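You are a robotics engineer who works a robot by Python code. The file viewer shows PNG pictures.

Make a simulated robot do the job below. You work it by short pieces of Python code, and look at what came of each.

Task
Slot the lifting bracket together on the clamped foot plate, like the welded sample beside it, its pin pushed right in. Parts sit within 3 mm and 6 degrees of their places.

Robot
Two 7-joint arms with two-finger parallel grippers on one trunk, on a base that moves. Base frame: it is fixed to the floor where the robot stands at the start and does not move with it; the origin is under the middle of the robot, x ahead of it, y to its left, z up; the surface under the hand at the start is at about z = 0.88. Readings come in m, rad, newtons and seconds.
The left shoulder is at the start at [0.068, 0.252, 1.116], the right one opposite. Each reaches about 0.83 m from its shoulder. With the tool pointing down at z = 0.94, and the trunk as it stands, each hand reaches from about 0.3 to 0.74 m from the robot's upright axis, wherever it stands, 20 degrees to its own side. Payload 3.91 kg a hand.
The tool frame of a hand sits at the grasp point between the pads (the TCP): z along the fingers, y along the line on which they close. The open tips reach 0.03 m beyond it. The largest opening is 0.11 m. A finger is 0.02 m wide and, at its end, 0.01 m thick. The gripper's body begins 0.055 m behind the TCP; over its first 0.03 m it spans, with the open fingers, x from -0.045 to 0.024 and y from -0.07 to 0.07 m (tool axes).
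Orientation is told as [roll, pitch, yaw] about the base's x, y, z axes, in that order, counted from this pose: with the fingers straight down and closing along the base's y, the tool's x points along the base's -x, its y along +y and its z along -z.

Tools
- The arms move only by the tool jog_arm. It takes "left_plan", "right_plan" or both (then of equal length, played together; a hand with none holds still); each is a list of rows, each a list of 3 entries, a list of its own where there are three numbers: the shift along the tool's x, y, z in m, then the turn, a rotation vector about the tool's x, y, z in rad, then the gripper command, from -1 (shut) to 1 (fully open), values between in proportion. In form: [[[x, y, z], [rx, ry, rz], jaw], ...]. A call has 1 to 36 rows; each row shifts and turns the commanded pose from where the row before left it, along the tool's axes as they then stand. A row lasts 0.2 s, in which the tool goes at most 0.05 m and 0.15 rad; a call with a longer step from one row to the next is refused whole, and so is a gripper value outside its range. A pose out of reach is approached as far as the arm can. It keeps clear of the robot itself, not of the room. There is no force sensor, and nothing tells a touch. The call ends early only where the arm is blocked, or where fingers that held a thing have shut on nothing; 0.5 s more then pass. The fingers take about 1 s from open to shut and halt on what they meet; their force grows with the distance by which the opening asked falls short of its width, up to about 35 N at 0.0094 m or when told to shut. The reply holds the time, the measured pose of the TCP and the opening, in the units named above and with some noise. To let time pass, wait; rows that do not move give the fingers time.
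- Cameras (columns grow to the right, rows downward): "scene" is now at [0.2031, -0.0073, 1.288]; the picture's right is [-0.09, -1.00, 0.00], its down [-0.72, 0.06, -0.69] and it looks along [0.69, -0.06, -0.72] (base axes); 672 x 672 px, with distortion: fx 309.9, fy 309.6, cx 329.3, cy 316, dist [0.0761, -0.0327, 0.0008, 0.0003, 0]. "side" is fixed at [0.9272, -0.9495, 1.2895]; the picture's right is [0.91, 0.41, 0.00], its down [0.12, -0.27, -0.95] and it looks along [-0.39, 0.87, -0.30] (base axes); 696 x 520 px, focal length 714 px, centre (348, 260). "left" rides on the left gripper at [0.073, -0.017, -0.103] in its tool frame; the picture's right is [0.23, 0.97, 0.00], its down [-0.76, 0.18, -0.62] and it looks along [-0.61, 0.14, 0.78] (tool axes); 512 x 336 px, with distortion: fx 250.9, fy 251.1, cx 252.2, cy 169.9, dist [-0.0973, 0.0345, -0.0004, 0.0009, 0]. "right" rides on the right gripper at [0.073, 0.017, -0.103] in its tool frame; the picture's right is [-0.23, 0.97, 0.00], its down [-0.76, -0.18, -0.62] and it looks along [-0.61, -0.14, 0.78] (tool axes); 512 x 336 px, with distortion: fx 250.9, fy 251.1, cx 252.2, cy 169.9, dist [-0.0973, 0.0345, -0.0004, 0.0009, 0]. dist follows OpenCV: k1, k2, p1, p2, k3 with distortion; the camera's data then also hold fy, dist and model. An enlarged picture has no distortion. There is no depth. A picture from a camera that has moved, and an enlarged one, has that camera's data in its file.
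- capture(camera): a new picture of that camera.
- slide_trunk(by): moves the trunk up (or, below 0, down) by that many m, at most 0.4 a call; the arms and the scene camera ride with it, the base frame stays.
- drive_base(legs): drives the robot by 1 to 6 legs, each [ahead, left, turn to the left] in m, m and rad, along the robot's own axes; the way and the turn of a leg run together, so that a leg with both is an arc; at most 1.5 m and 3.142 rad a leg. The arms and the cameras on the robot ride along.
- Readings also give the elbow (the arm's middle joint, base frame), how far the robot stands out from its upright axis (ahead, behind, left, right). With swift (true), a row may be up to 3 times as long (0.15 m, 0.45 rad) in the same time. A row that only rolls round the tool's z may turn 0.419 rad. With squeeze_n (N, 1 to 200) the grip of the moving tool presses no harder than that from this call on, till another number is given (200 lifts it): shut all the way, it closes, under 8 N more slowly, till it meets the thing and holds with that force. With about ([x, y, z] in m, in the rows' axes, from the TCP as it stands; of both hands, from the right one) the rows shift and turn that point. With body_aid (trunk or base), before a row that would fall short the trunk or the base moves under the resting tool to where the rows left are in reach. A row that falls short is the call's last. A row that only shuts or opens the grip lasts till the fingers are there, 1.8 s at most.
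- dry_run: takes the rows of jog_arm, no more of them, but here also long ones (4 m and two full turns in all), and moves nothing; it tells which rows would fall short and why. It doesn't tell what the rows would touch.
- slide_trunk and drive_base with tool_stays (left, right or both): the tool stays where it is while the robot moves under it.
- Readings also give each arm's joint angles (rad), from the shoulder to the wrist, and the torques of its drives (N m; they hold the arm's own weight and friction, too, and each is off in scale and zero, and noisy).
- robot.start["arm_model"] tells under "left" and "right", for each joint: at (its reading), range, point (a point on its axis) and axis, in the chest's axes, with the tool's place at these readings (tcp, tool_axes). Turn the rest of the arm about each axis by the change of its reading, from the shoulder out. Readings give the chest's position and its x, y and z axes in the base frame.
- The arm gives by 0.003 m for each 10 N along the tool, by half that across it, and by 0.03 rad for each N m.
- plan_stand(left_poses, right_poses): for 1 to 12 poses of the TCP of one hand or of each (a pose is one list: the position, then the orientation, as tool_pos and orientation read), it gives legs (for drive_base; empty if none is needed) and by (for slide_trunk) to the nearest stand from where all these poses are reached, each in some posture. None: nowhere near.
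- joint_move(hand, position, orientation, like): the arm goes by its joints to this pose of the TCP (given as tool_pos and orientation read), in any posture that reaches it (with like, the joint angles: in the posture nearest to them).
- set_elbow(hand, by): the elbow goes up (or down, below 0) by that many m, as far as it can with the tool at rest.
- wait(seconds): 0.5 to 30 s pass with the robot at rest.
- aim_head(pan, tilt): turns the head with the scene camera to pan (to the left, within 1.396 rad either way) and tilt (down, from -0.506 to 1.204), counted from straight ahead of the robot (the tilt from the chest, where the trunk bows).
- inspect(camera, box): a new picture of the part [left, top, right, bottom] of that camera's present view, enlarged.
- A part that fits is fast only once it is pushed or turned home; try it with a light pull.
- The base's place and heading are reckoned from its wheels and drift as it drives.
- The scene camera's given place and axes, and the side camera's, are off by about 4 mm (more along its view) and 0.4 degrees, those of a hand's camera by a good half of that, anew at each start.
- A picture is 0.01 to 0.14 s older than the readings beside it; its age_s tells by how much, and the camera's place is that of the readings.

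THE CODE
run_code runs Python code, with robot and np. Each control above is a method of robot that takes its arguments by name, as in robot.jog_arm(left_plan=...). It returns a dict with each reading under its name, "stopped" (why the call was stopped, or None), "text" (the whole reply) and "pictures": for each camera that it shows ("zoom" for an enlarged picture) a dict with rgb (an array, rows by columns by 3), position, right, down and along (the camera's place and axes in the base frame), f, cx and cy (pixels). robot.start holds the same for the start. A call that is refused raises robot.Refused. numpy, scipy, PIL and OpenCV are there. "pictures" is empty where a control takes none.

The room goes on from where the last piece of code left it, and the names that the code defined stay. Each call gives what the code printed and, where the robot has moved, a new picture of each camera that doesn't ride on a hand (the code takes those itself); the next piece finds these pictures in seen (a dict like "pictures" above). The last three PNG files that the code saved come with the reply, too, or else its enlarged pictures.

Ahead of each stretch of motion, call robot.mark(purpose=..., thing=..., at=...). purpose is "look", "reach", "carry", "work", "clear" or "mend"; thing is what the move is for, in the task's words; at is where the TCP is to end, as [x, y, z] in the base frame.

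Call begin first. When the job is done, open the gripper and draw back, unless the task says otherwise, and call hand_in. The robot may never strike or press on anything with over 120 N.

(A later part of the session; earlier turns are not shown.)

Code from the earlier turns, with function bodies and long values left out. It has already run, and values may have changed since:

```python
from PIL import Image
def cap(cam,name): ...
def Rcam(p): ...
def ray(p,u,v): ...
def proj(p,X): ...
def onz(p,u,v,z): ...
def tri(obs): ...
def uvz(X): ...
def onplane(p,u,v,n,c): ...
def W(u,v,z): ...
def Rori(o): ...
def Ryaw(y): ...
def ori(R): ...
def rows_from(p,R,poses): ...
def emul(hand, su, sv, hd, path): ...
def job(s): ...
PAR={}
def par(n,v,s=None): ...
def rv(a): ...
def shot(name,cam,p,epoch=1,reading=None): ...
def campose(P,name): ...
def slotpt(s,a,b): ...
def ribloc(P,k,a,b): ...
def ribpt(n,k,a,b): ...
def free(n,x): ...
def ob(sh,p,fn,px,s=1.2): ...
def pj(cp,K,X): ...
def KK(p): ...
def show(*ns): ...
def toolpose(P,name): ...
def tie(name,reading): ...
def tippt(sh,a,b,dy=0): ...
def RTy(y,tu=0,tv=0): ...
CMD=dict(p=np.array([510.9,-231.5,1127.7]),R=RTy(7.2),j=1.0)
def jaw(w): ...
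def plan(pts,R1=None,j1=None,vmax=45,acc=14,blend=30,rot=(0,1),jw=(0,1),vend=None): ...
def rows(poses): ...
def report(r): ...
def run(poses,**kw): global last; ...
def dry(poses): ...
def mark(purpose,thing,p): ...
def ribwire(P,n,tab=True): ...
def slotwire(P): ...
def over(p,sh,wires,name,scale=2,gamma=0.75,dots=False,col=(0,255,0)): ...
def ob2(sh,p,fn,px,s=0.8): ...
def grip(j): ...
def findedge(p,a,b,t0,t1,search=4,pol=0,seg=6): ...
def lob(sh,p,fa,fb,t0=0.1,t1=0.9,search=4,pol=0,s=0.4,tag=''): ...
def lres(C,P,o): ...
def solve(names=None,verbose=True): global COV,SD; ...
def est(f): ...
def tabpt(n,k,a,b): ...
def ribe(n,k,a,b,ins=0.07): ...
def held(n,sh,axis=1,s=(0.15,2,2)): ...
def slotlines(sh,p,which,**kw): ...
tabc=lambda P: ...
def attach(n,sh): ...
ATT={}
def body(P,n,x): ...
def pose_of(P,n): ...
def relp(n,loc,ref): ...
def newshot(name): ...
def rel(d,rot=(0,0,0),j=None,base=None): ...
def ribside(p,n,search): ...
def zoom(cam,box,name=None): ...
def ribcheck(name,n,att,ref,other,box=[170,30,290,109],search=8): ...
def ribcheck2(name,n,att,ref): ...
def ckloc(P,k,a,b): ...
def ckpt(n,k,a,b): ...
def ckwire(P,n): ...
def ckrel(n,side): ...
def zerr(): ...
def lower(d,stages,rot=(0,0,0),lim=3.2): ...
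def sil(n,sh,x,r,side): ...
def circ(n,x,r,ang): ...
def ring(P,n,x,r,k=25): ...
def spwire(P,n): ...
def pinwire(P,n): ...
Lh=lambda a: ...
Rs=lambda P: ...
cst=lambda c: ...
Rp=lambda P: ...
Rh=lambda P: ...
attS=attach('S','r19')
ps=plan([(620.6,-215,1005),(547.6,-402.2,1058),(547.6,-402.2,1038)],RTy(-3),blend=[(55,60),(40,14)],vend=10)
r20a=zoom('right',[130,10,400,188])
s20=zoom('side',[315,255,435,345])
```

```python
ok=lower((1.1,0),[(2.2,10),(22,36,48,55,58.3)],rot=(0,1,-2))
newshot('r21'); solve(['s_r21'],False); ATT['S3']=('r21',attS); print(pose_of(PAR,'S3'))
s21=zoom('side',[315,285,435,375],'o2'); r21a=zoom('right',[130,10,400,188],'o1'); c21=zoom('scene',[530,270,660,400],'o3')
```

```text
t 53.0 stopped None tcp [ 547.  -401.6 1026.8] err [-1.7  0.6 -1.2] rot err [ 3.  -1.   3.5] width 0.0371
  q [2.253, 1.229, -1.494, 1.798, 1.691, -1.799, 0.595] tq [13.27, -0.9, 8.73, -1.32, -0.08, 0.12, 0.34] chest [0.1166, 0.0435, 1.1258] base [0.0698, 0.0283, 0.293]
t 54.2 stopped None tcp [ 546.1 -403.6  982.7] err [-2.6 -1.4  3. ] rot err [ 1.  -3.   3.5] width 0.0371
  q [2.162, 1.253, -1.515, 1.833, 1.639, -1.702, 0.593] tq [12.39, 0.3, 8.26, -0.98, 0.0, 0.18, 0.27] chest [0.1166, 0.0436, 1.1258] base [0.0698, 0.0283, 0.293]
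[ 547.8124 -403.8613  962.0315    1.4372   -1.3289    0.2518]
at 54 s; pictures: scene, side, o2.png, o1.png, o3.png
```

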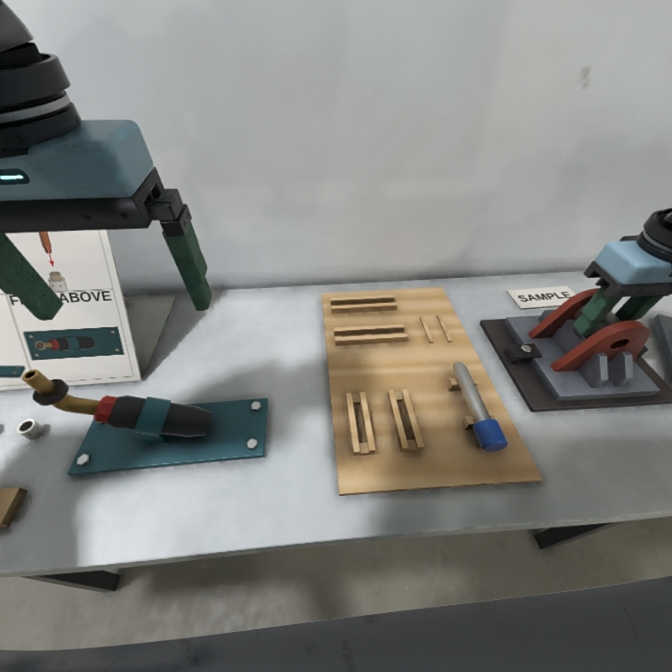

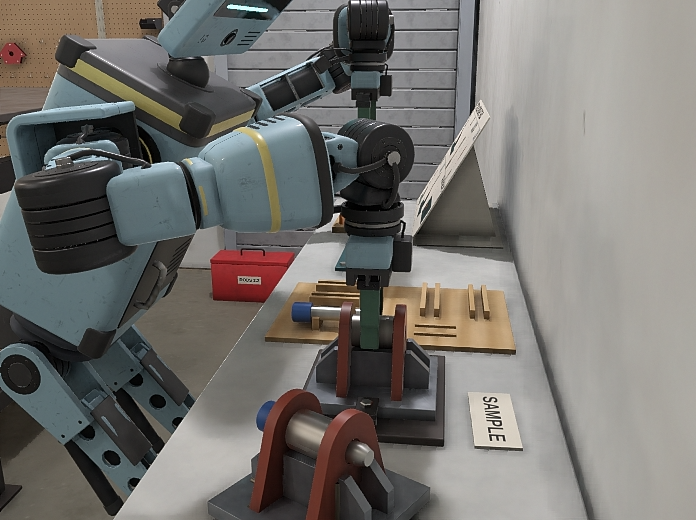

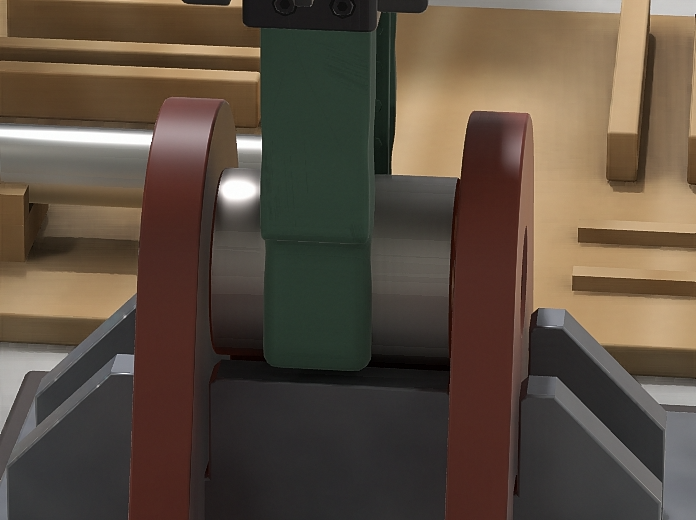

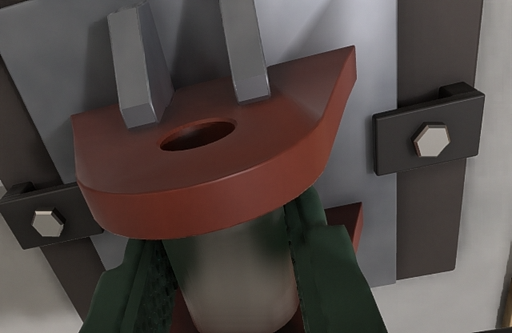

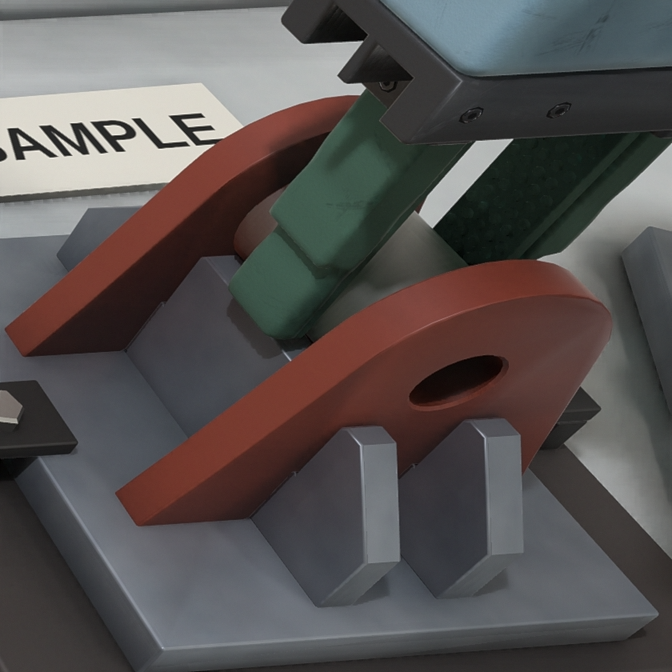

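```python
mark('clear','spacer tube of the lifting bracket',CMD['p']+[0,0,2.5])
r=run([rel((0,0,0.5),j=jaw(50)),rel((0,0,2.5),j=jaw(58))])
ps=plan([(CMD['p'][0],CMD['p'][1],1048),(500,-300,1035),(425.8,-213.5,990),(425.8,-213.5,926)],RTy(-8),jaw(56),blend=[(40,45),(60,60),(45,36)],vend=10)
ps.append((ps[-1][0],ps[-1][1],-1))
print(np.array([p[0] for p in ps]).round(0)[:7])
if dry(ps):
    mark('reach','pin of the lifting bracket',(425.5,-213.8,927)); r=run(ps)
    r22=newshot('r22'); solve(['s_r22'],False)
    r22a=zoom('right',[130,40,400,218]); s22=zoom('side',[275,280,435,400])
    over(r22a,'r22',pinwire(PAR,'PN'),'o1'); over(s22,'side',pinwire(PAR,'PN')+spwire(PAR,'S3')[::2],'o2',dots=True)
```

```text
t 55.5 stopped None tcp [ 547.5 -402.6  983.6] err [-1.2 -0.4  1.4] rot err [ 1.  -3.   3.5] width 0.0579
  q [2.164, 1.253, -1.513, 1.833, 1.639, -1.703, 0.593] tq [12.01, -0.48, 7.51, -1.39, 0.01, 0.05, 0.33] chest [0.1165, 0.0437, 1.1258] base [0.0698, 0.0283, 0.293]
[[ 549. -402.  990.]
 [ 549. -402. 1010.]
 [ 543. -390. 1038.]
 [ 526. -355. 1042.]
 [ 508. -319. 1036.]
 [ 486. -286. 1026.]
 [ 463. -256. 1012.]]
13 rows: every row is in reach
t 59.4 stopped None tcp [ 423.7 -214.5  926.6] err [-2.1 -1.   0.6] rot err [-3.1 -5.  -5.5] width 0.029
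  q [2.114, 1.03, -1.613, 2.428, 1.576, -1.553, 1.415] tq [11.41, 0.05, 5.96, -0.91, -0.01, 0.28, 0.31] chest [0.1166, 0.0443, 1.125] base [0.0698, 0.0283, 0.293]
at 59 s; pictures: scene, side, o1.png, o2.png
```

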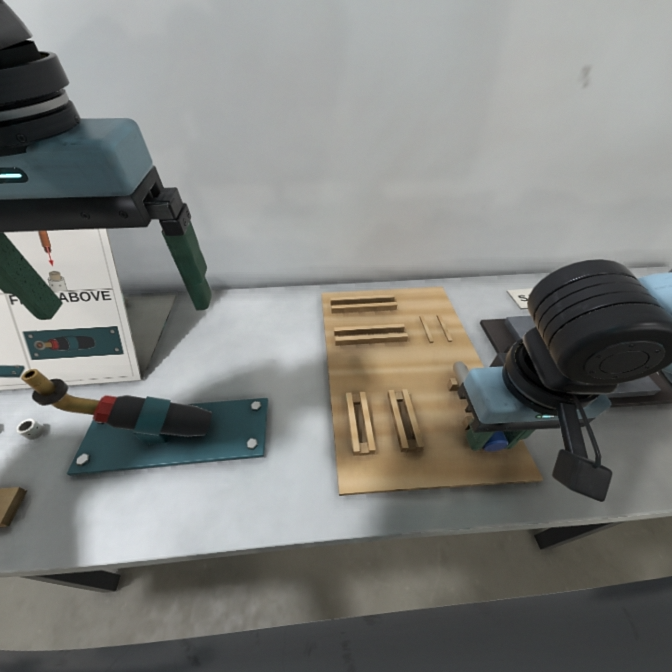

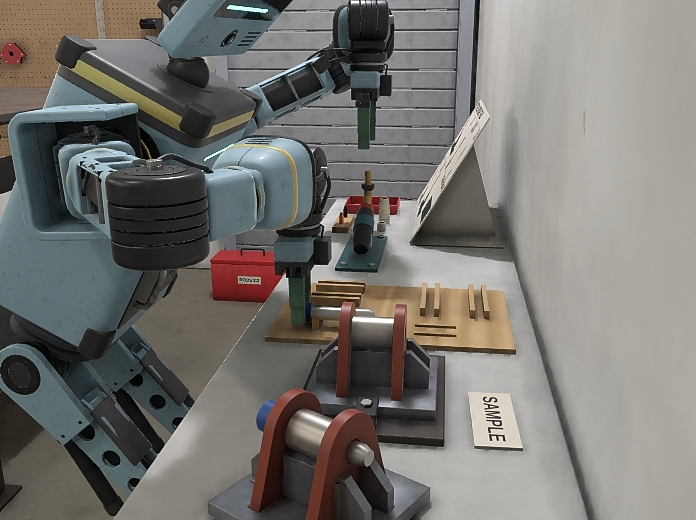

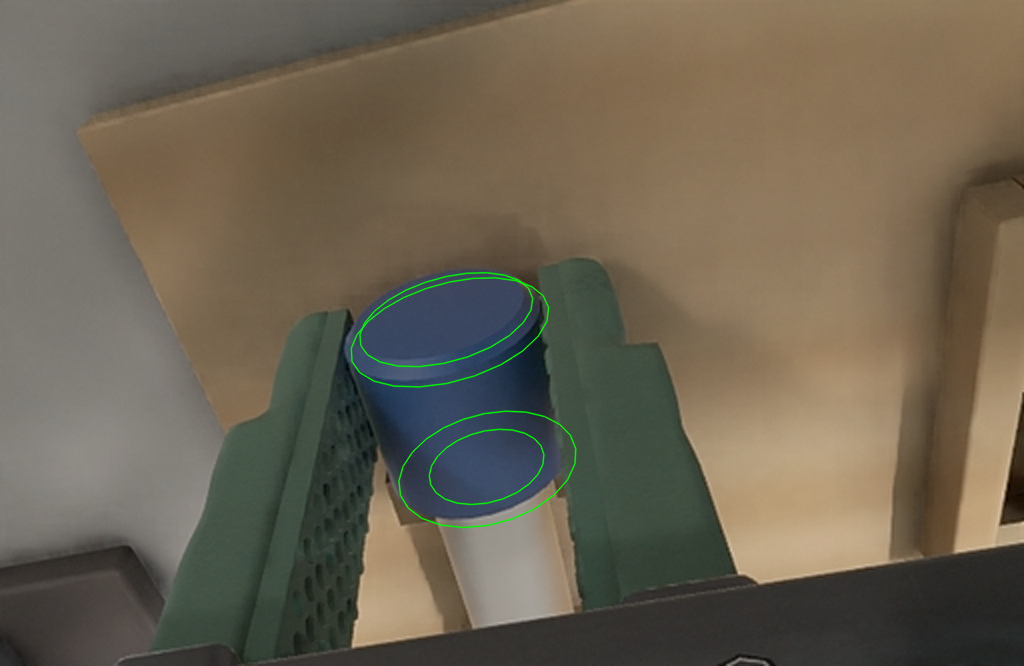

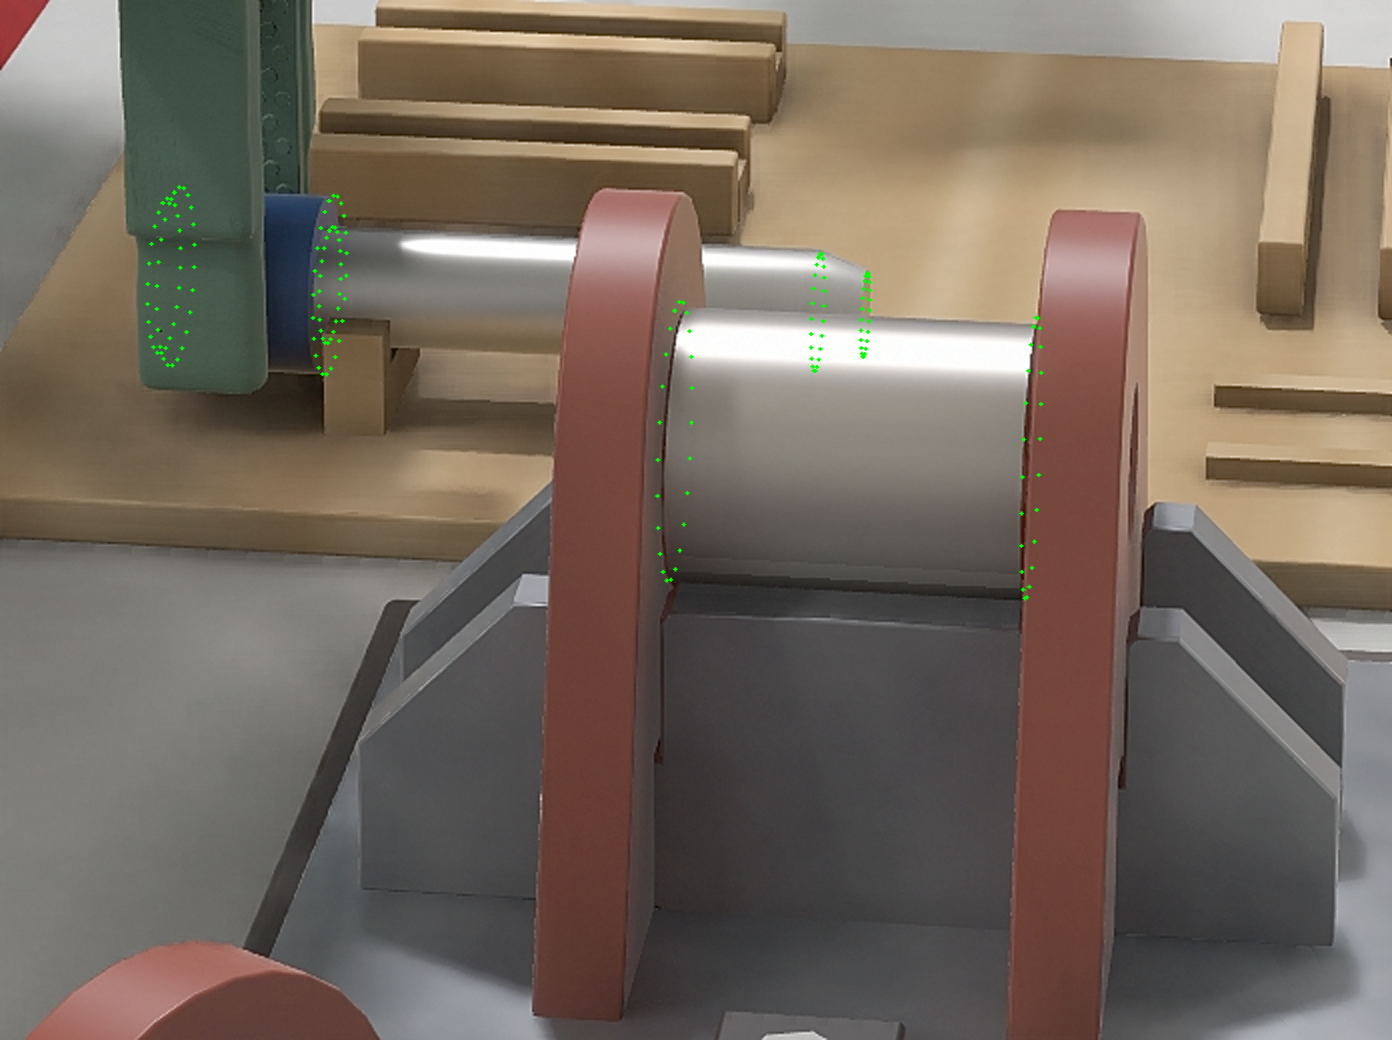

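```python
attP=attach('PN','r22')
ps=plan([(425.8,-213.5,975),(400.3,-345,990),(400.3,-401.6,981.3)],RTy(-6,0,0),blend=[(30,45),(50,30)],vend=10)
if dry(ps):
    mark('carry','pin of the lifting bracket',(399,-403,982)); r=run(ps)
```

```text
9 rows: every row is in reach
t 61.7 stopped None tcp [ 398.8 -402.2  983.2] err [-1.5 -0.6  1.9] rot err [-2.   5.  -4.5] width 0.029
  q [2.154, 1.646, -1.438, 2.339, 1.717, -1.733, 0.723] tq [6.46, 0.06, 7.15, -1.71, -0.16, 0.29, 0.34] chest [0.1168, 0.0442, 1.125] base [0.0698, 0.0283, 0.293]
at 62 s; pictures: scene, side
```

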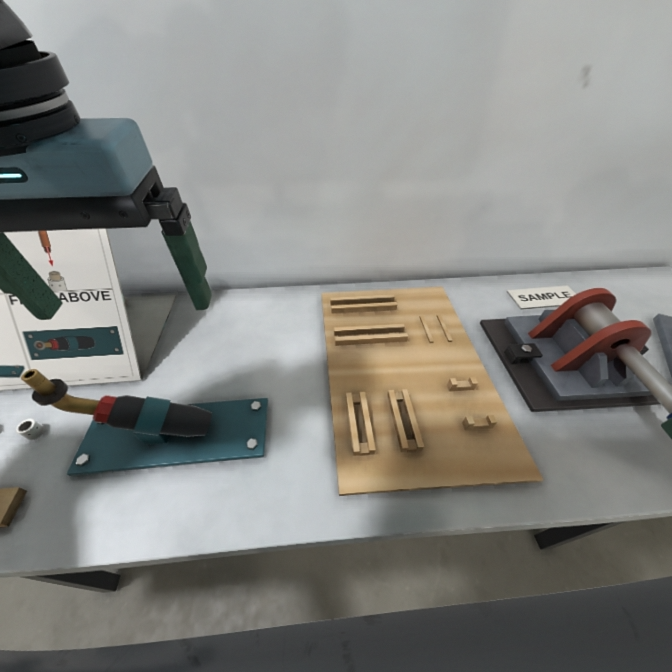

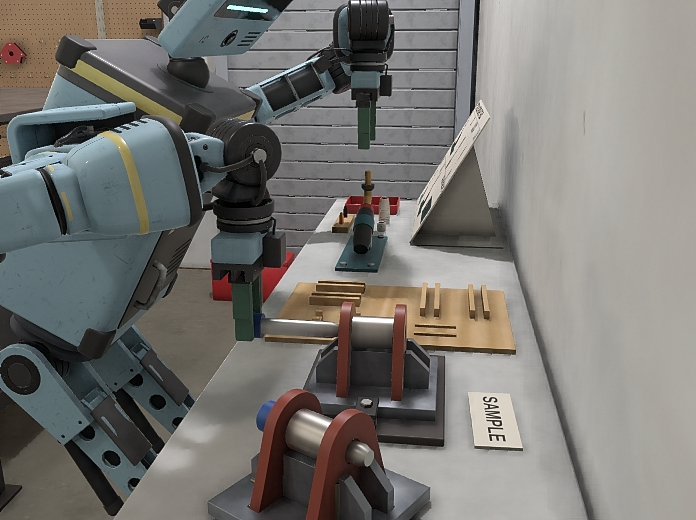

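```python
newshot('r23'); solve(['s_r23'],False)
ATT['tmp']=('r23',attP); par('P2',pose_of(PAR,'tmp'),[2,2,2,0.1,40,10]); show('P2')
r23a=zoom('right',[120,80,420,277]); s23=zoom('side',[215,270,395,405]); c23=zoom('scene',[520,280,672,500]); shot('sc23','scene',c23)
over(r23a,'r23',pinwire(PAR,'P2')[2:4]+[[PAR['pNL'],PAR['pNR']]]+ribwire(PAR,'A',False)+ribwire(PAR,'B',False),'o1',dots=True); over(s23,'side',pinwire(PAR,'P2')[2:],'o2',dots=True); over(c23,'sc23',pinwire(PAR,'P2')[4:]+ckwire(PAR,'KN')[1:2],'o3',dots=True);
```

```text
P2 [ 416.73 -401.12  962.82    1.74   16.54   -8.63] +-
at 62 s; pictures: o1.png, o2.png, o3.png
```

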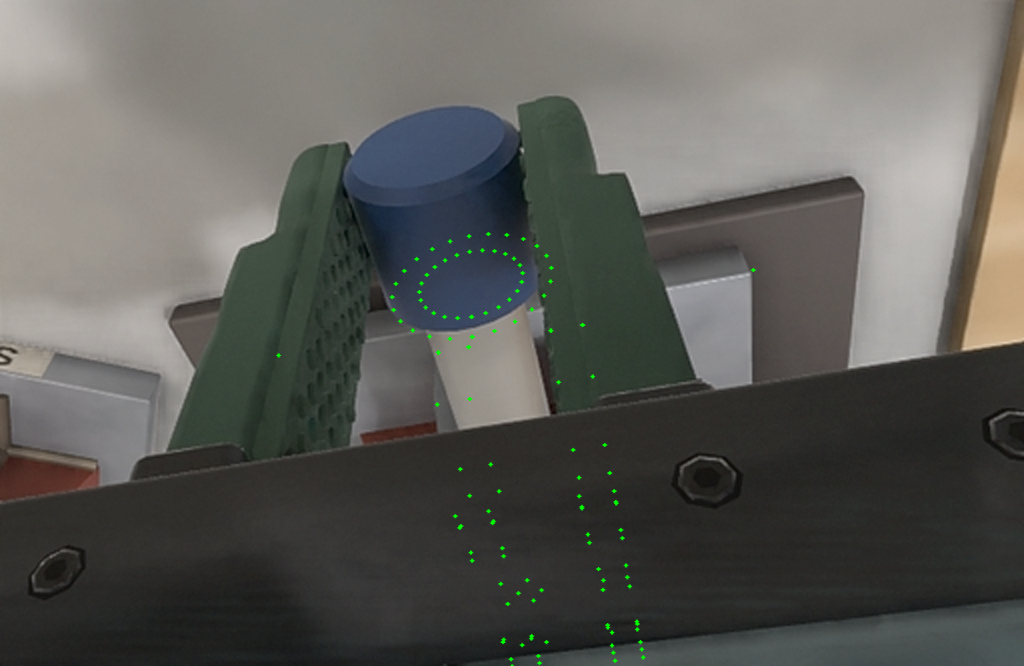

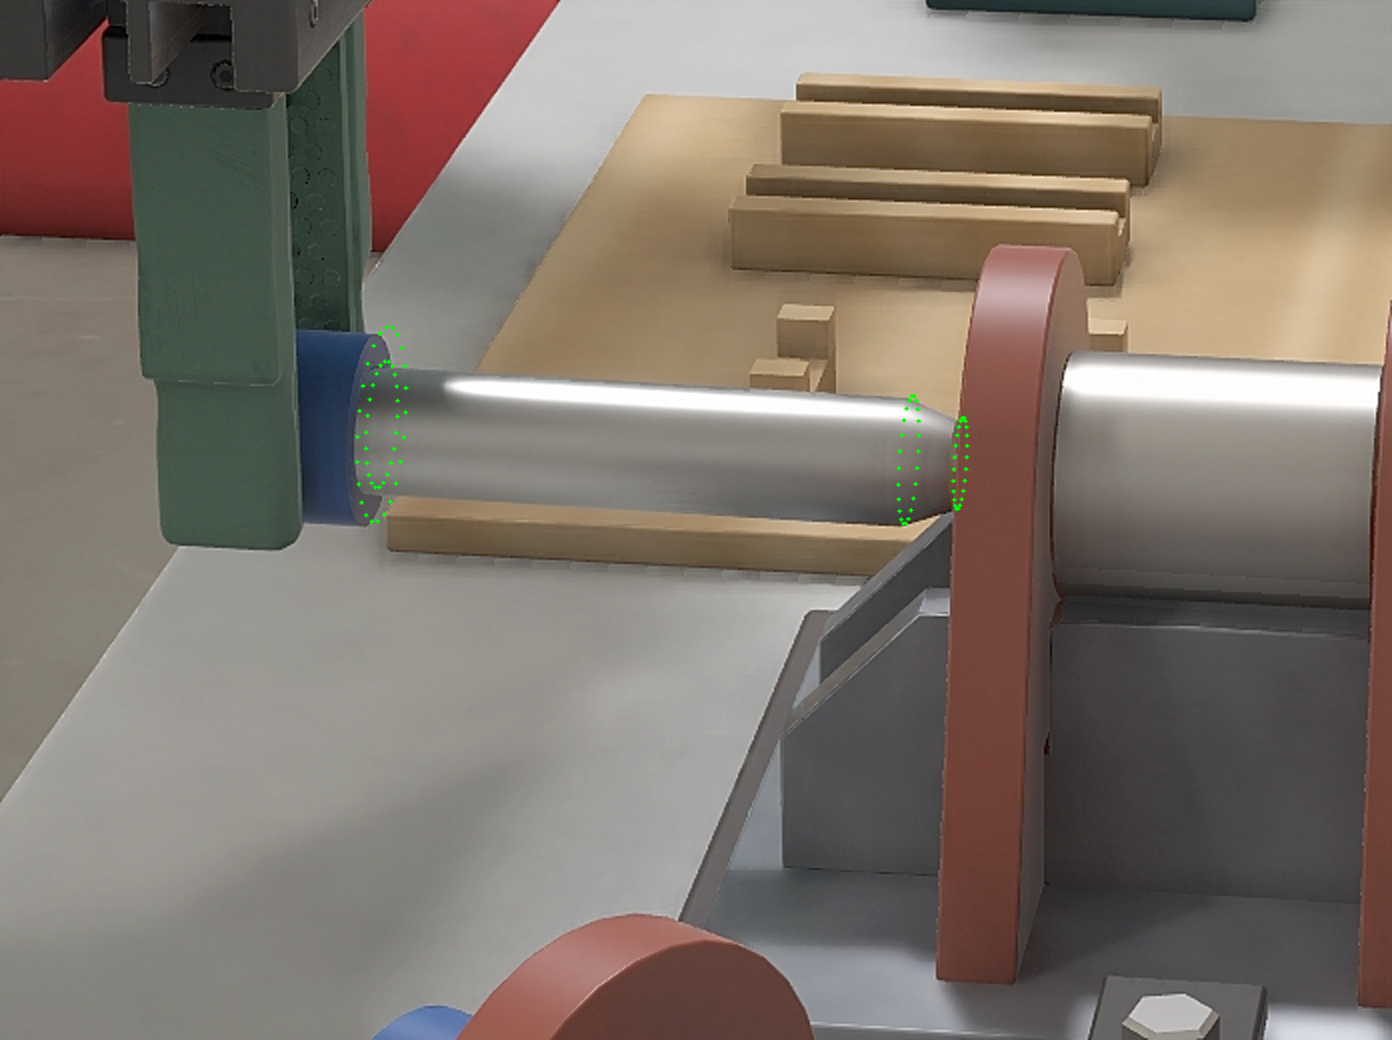

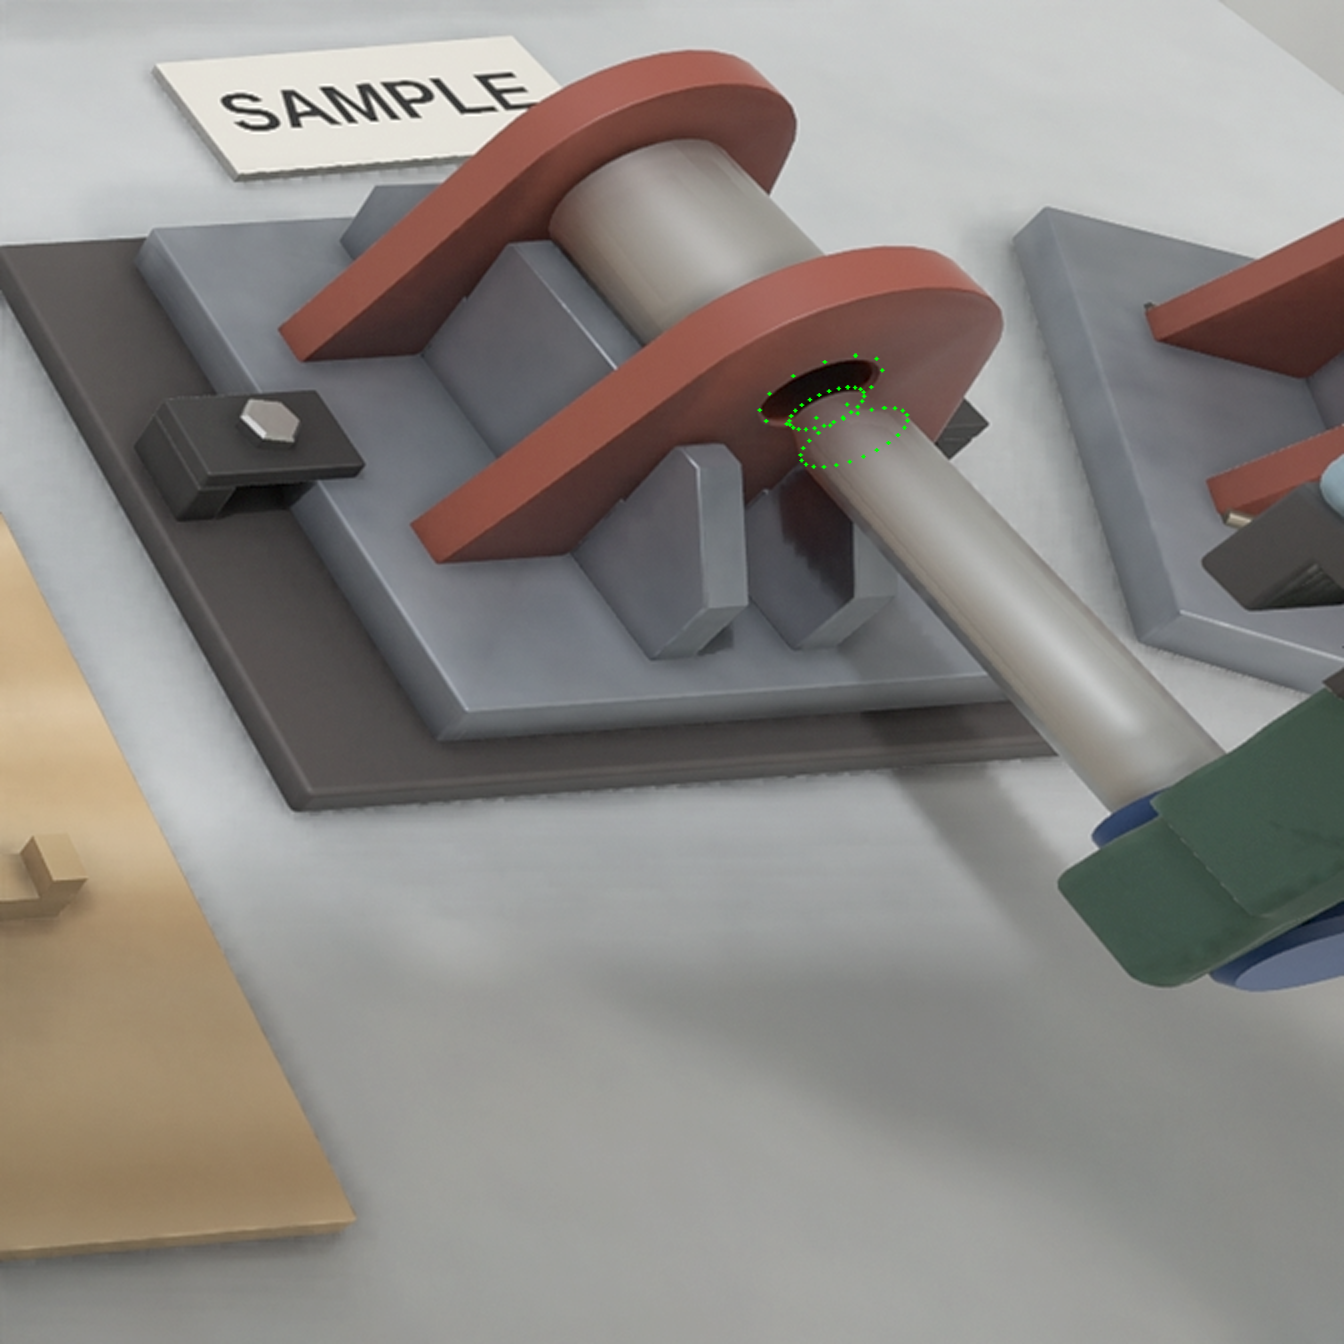

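```python
for n,px in [('boltL',(271,418)),('pNL',(469,712)),('pFL',(155,231)),('bNR',(356,1219))]: ob2('sc23',c23,free(n,0),px,0.8)
for k,a,b,px in [('bo',-1,1,(439,564)),('bo',1,1,(410,524))]: ob2('sc23',c23,ckpt('KN',k,a,b),px,0.8)
ob2('side',s23,ckpt('KN','bo',-1,-1),(936,978),0.8); ob2('side',s23,ckpt('KN','bo',1,-1),(1016,983),0.8)
ob2('side',s23,lambda P: body(P,'P2',[0,0,0]),(371,430),1); ob2('r23',r23a,lambda P: body(P,'P2',[-27.3,0,0]),(430,151),1); ob2('r23',r23a,free('pNL',0),(750,272),0.8)
NM=['P2','KN','s_sc23','s_r23']; solve(NM,False)
for sh,p,x0,x1 in [('side',s23,10,75),('sc23',c23,12,78),('r23',r23a,14,34)]:
    for sd in (1,-1): lob(sh,p,sil('P2',sh,cst(x0),Rp,sd),sil('P2',sh,cst(x1),Rp,sd),search=3.5,s=0.6,tag='p2%d'%sd)
solve(NM); show(*NM)
hole=lambda P: body(P,'KN',[0,0,0])
def pinrel(n):
    def f(P):
        Q=rv([0,0,P['plate'][3]]); return np.r_[Q.T@(body(P,n,[0,0,0])-hole(P)),Q.T@(body(P,n,[92,0,0])-hole(P))]
    return f
print(est(pinrel('P2'))); print(toolpose(PAR,'r23'))
over(s23,'side',pinwire(PAR,'P2')[2:],'o2',scale=1); over(c23,'sc23',pinwire(PAR,'P2')+ckwire(PAR,'KN')[1:2],'o3',scale=1);
```

```text
rms 0.66 [('sc0', [207.0, 166.0], [1.8, 3.4])]
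lines 0.93 [('side', 'slot11', 1.9), ('side', 'slot11', 1.7), ('side', 'psil-1', 1.9), ('side', 'hsil-1', -2.2), ('side', 'p21', -1.6), ('side', 'p2-1', 1.7)]
P2 [ 415.4  -401.61  961.6     1.74   12.6   -10.67] +- [0.27 0.23 0.15 0.1  2.88 3.68]
KN [ 518.12 -403.24  962.34   -1.6     2.55   -6.58] +- [0.45 0.24 0.18 2.96 7.02 3.45]
s_sc23 [-0.07  0.1   0.25  0.03  0.51  0.58] +- [0.43 0.48 0.52 0.81 0.76 0.86]
s_r23 [-0.38 -0.05  0.5  -0.41  0.4   0.46] +- [0.34 0.24 0.41 0.69 0.69 0.7 ]
(array([-102.73,    0.98,   -0.73,  -10.74,    0.58,   -1.89]), array([0.52, 0.3 , 0.22, 0.52, 0.34, 0.24]))
(array([ 398.0641, -401.3746,  982.0977]), array([[-0.9999,  0.0105, -0.0045],
       [ 0.0105,  0.9999, -0.0013],
       [ 0.0045, -0.0013, -1.    ]]))
at 62 s; pictures: o2.png, o3.png
```

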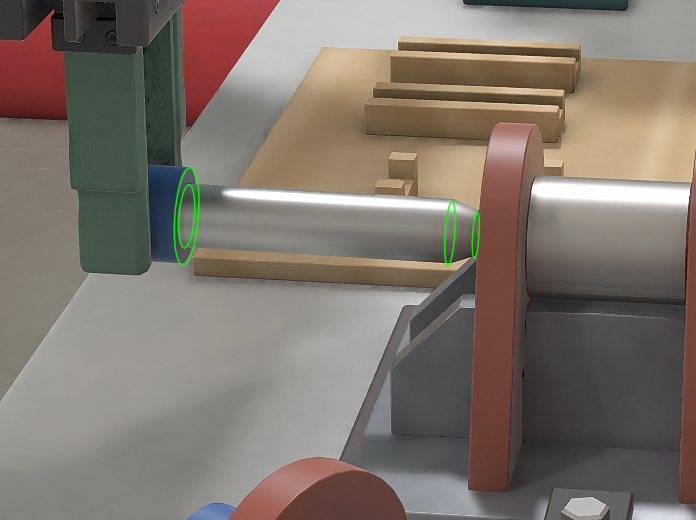

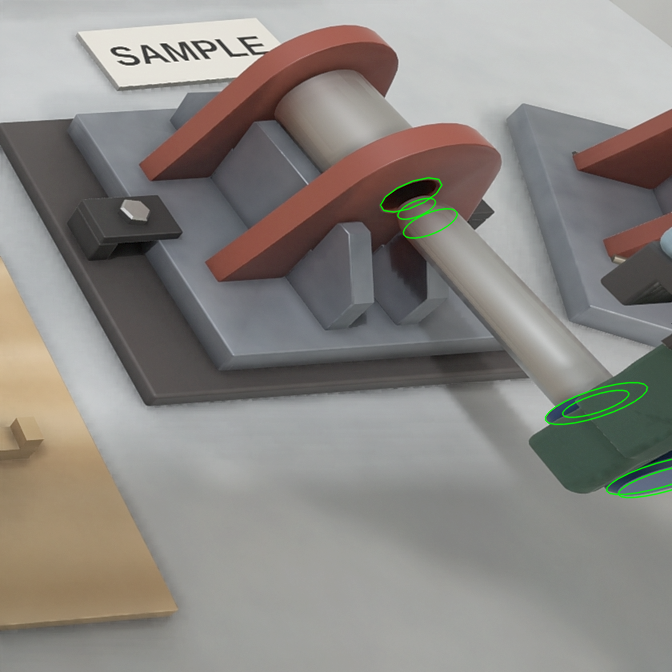

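```python
attP2=attach('P2','r23'); PB=(CMD['p'].copy(),CMD['R'].copy(),CMD['j'])
dv,dz,prot=-1.0,0.4,(0,-11,2.5)
def feed(xs): return run([rel((x,dv-0.0063*x,dz),prot,base=PB) for x in xs])
def pinlook(name,box=[245,275,435,417]):
    newshot(name); solve(['s_'+name],False); ATT['P'+name]=(name,attP2); print(pinrel('P'+name)(PAR).round(1))
    s=zoom('side',box); c=zoom('scene',[520,275,672,440])
    over(s,'side',pinwire(PAR,'P'+name)[2:3]+ckwire(PAR,'KN')[:1]+ribwire(PAR,'B',False)[1:],'o2',dots=True); Image.fromarray(c['rgb']).save('o3.png'); return s,c
mark('work','pin of the lifting bracket',(495.5,-403,982.5))
feed([3,10,18,28]); pinlook('r24');
```

```text
t 63.5 stopped None tcp [ 425.2 -402.7  983.3] err [-3.1  0.1  1.6] rot err [-4.  3.  2.] width 0.0289
  q [2.135, 1.574, -1.431, 2.258, 1.693, -1.723, 0.702] tq [8.13, 0.15, 7.81, -1.99, -0.08, 0.09, 0.3] chest [0.1168, 0.0443, 1.125] base [0.0698, 0.0283, 0.293]
[-75.4  -0.5  -0.4  16.6  -0.1  -0.3]
at 64 s; pictures: scene, side, o2.png, o3.png
```

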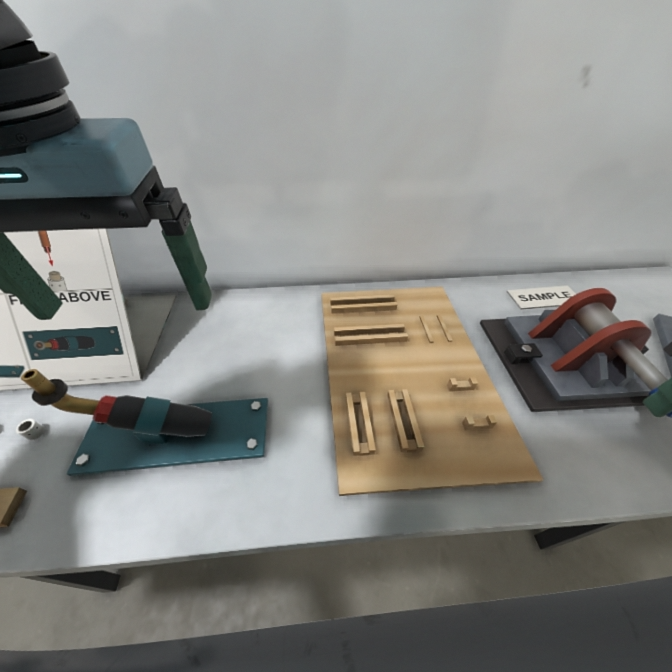

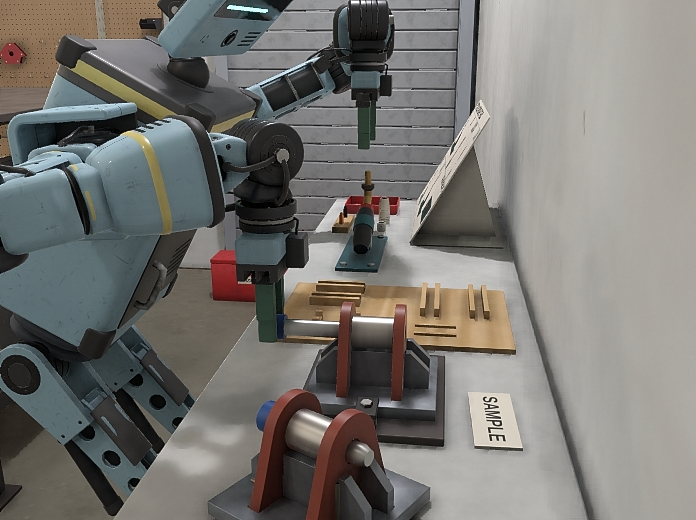

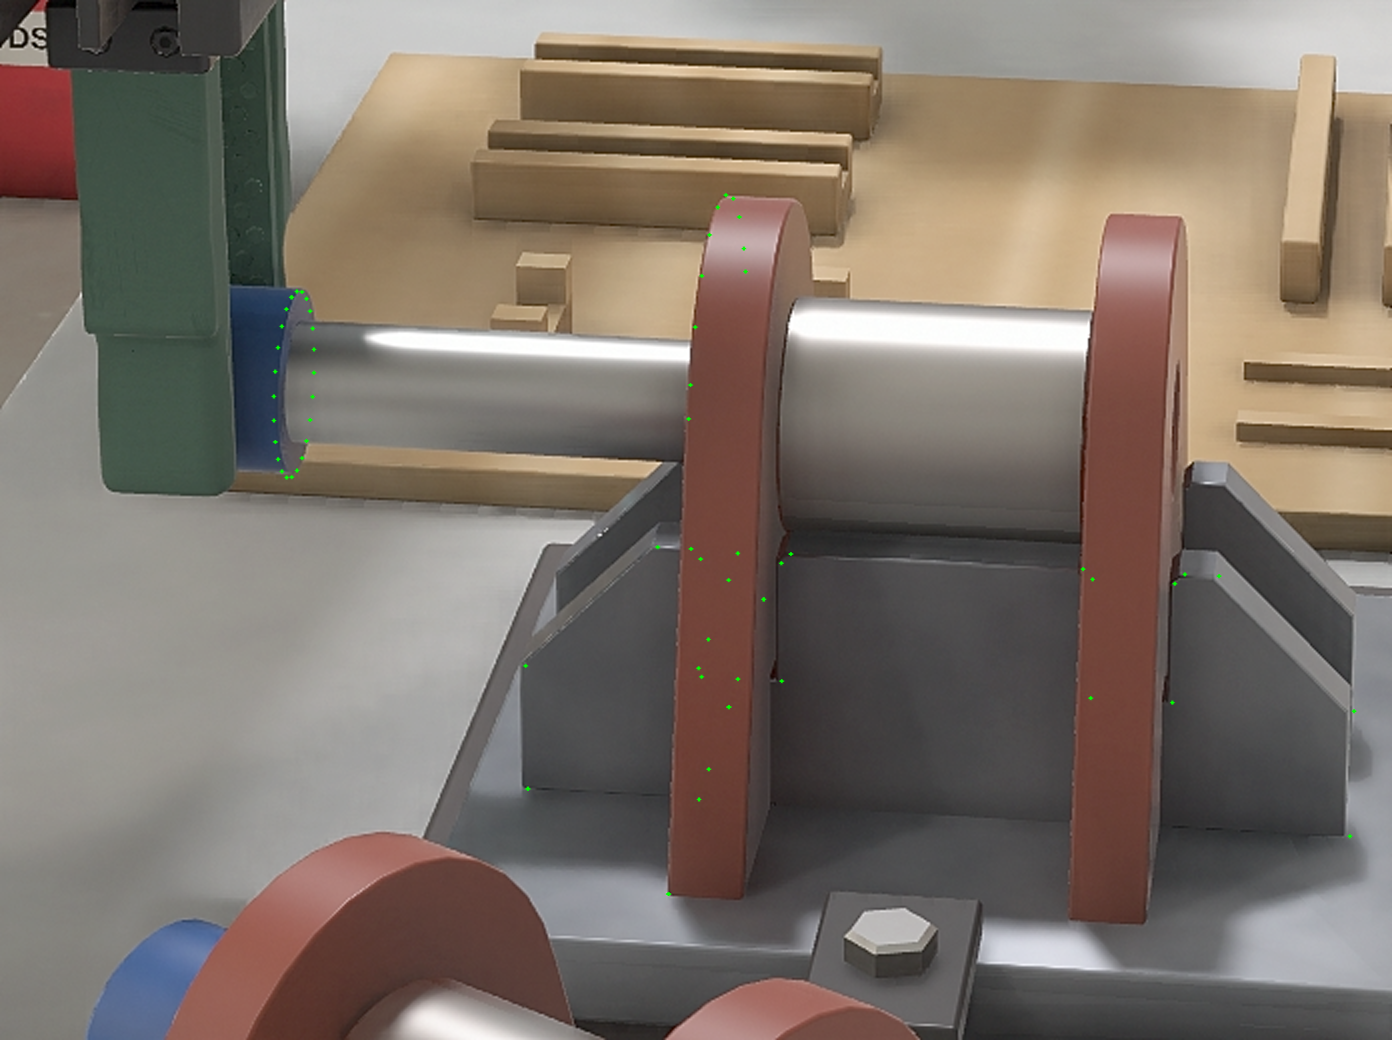

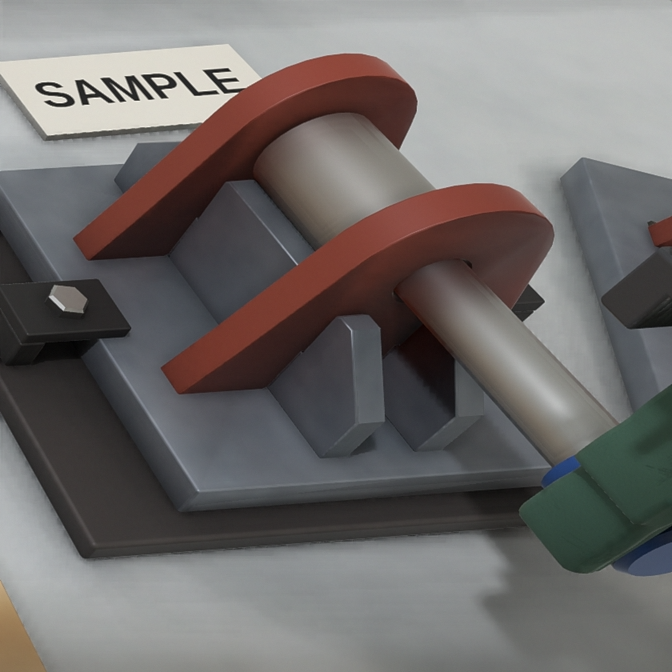

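```python
feed([40,54,64,72,80]); pinlook('r25');
```

```text
t 65.0 stopped None tcp [ 476.9 -404.   983.3] err [-3.4 -0.9  1.6] rot err [-3.1 -4.   2. ] width 0.0289
  q [2.171, 1.442, -1.497, 2.094, 1.658, -1.705, 0.665] tq [10.07, -0.23, 7.52, -2.16, -0.26, -0.05, 0.41] chest [0.1166, 0.0444, 1.1254] base [0.0698, 0.0283, 0.293]
[-23.6  -1.7  -0.1  68.4  -1.2   0.5]
at 65 s; pictures: scene, side, o2.png, o3.png
```

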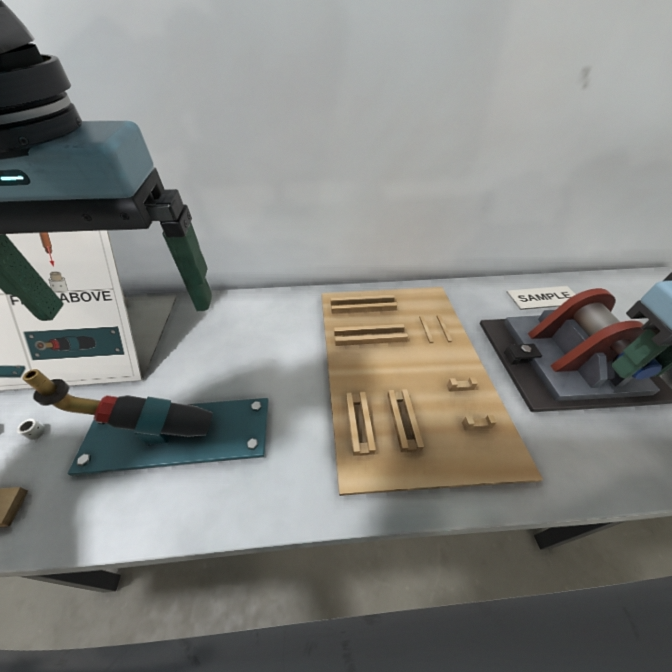

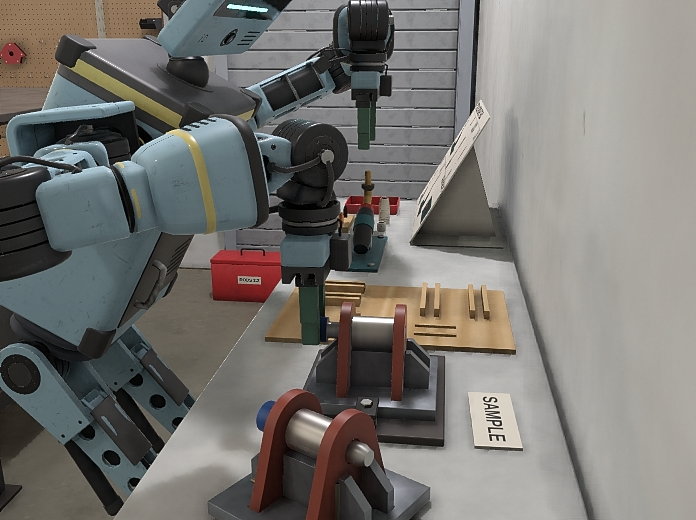

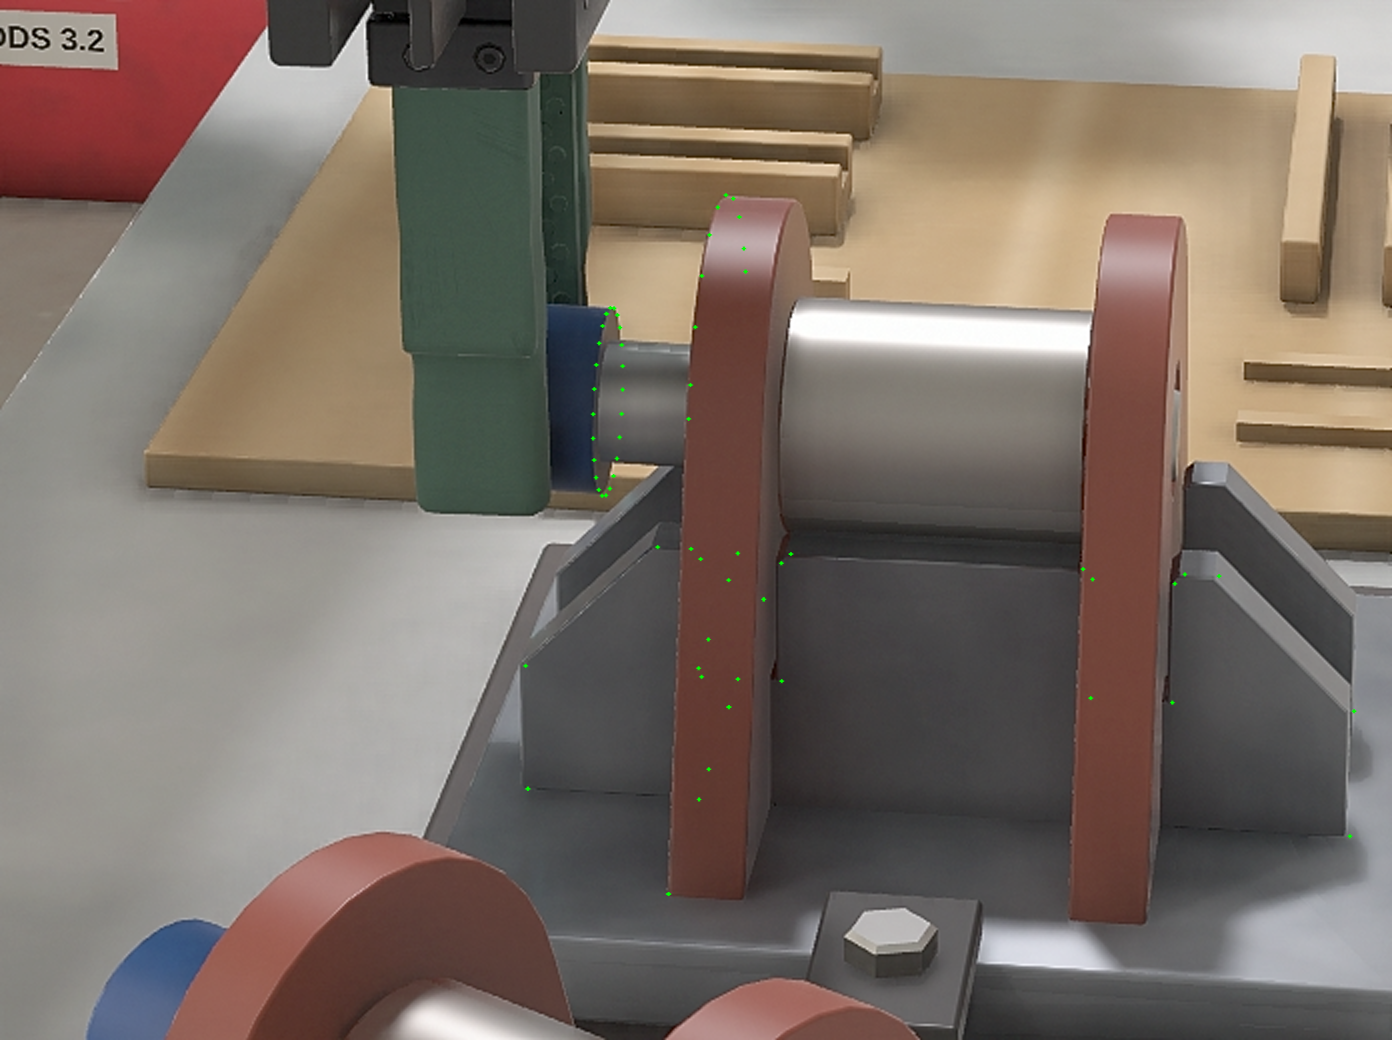

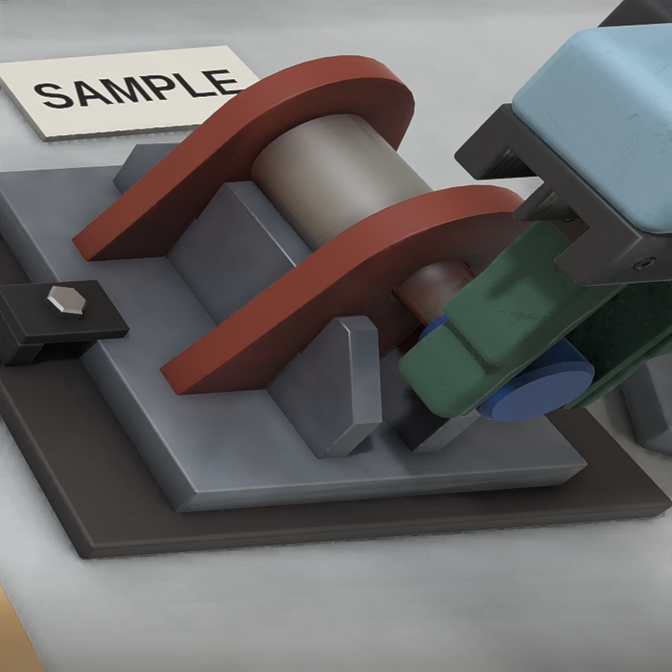

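```python
dv=-0.6
feed([89,95,98,99.3]); s26,c26=pinlook('r26',[285,285,445,405]); zoom('right',[120,80,420,277],'o1');
```

```text
t 66.0 stopped None tcp [ 495.8 -402.6  982.5] err [-3.8  0.2  0.8] rot err [-4.  1. -3.] width 0.0289
  q [2.159, 1.384, -1.492, 2.023, 1.651, -1.709, 0.656] tq [11.42, -0.92, 9.15, -1.85, -0.57, 1.16, 0.26] chest [0.1151, 0.0431, 1.1256] base [0.0697, 0.0282, 0.293]
[-4.7  0.1 -0.1 87.3  0.2 -0. ]
at 66 s; pictures: scene, side, o2.png, o3.png, o1.png
```

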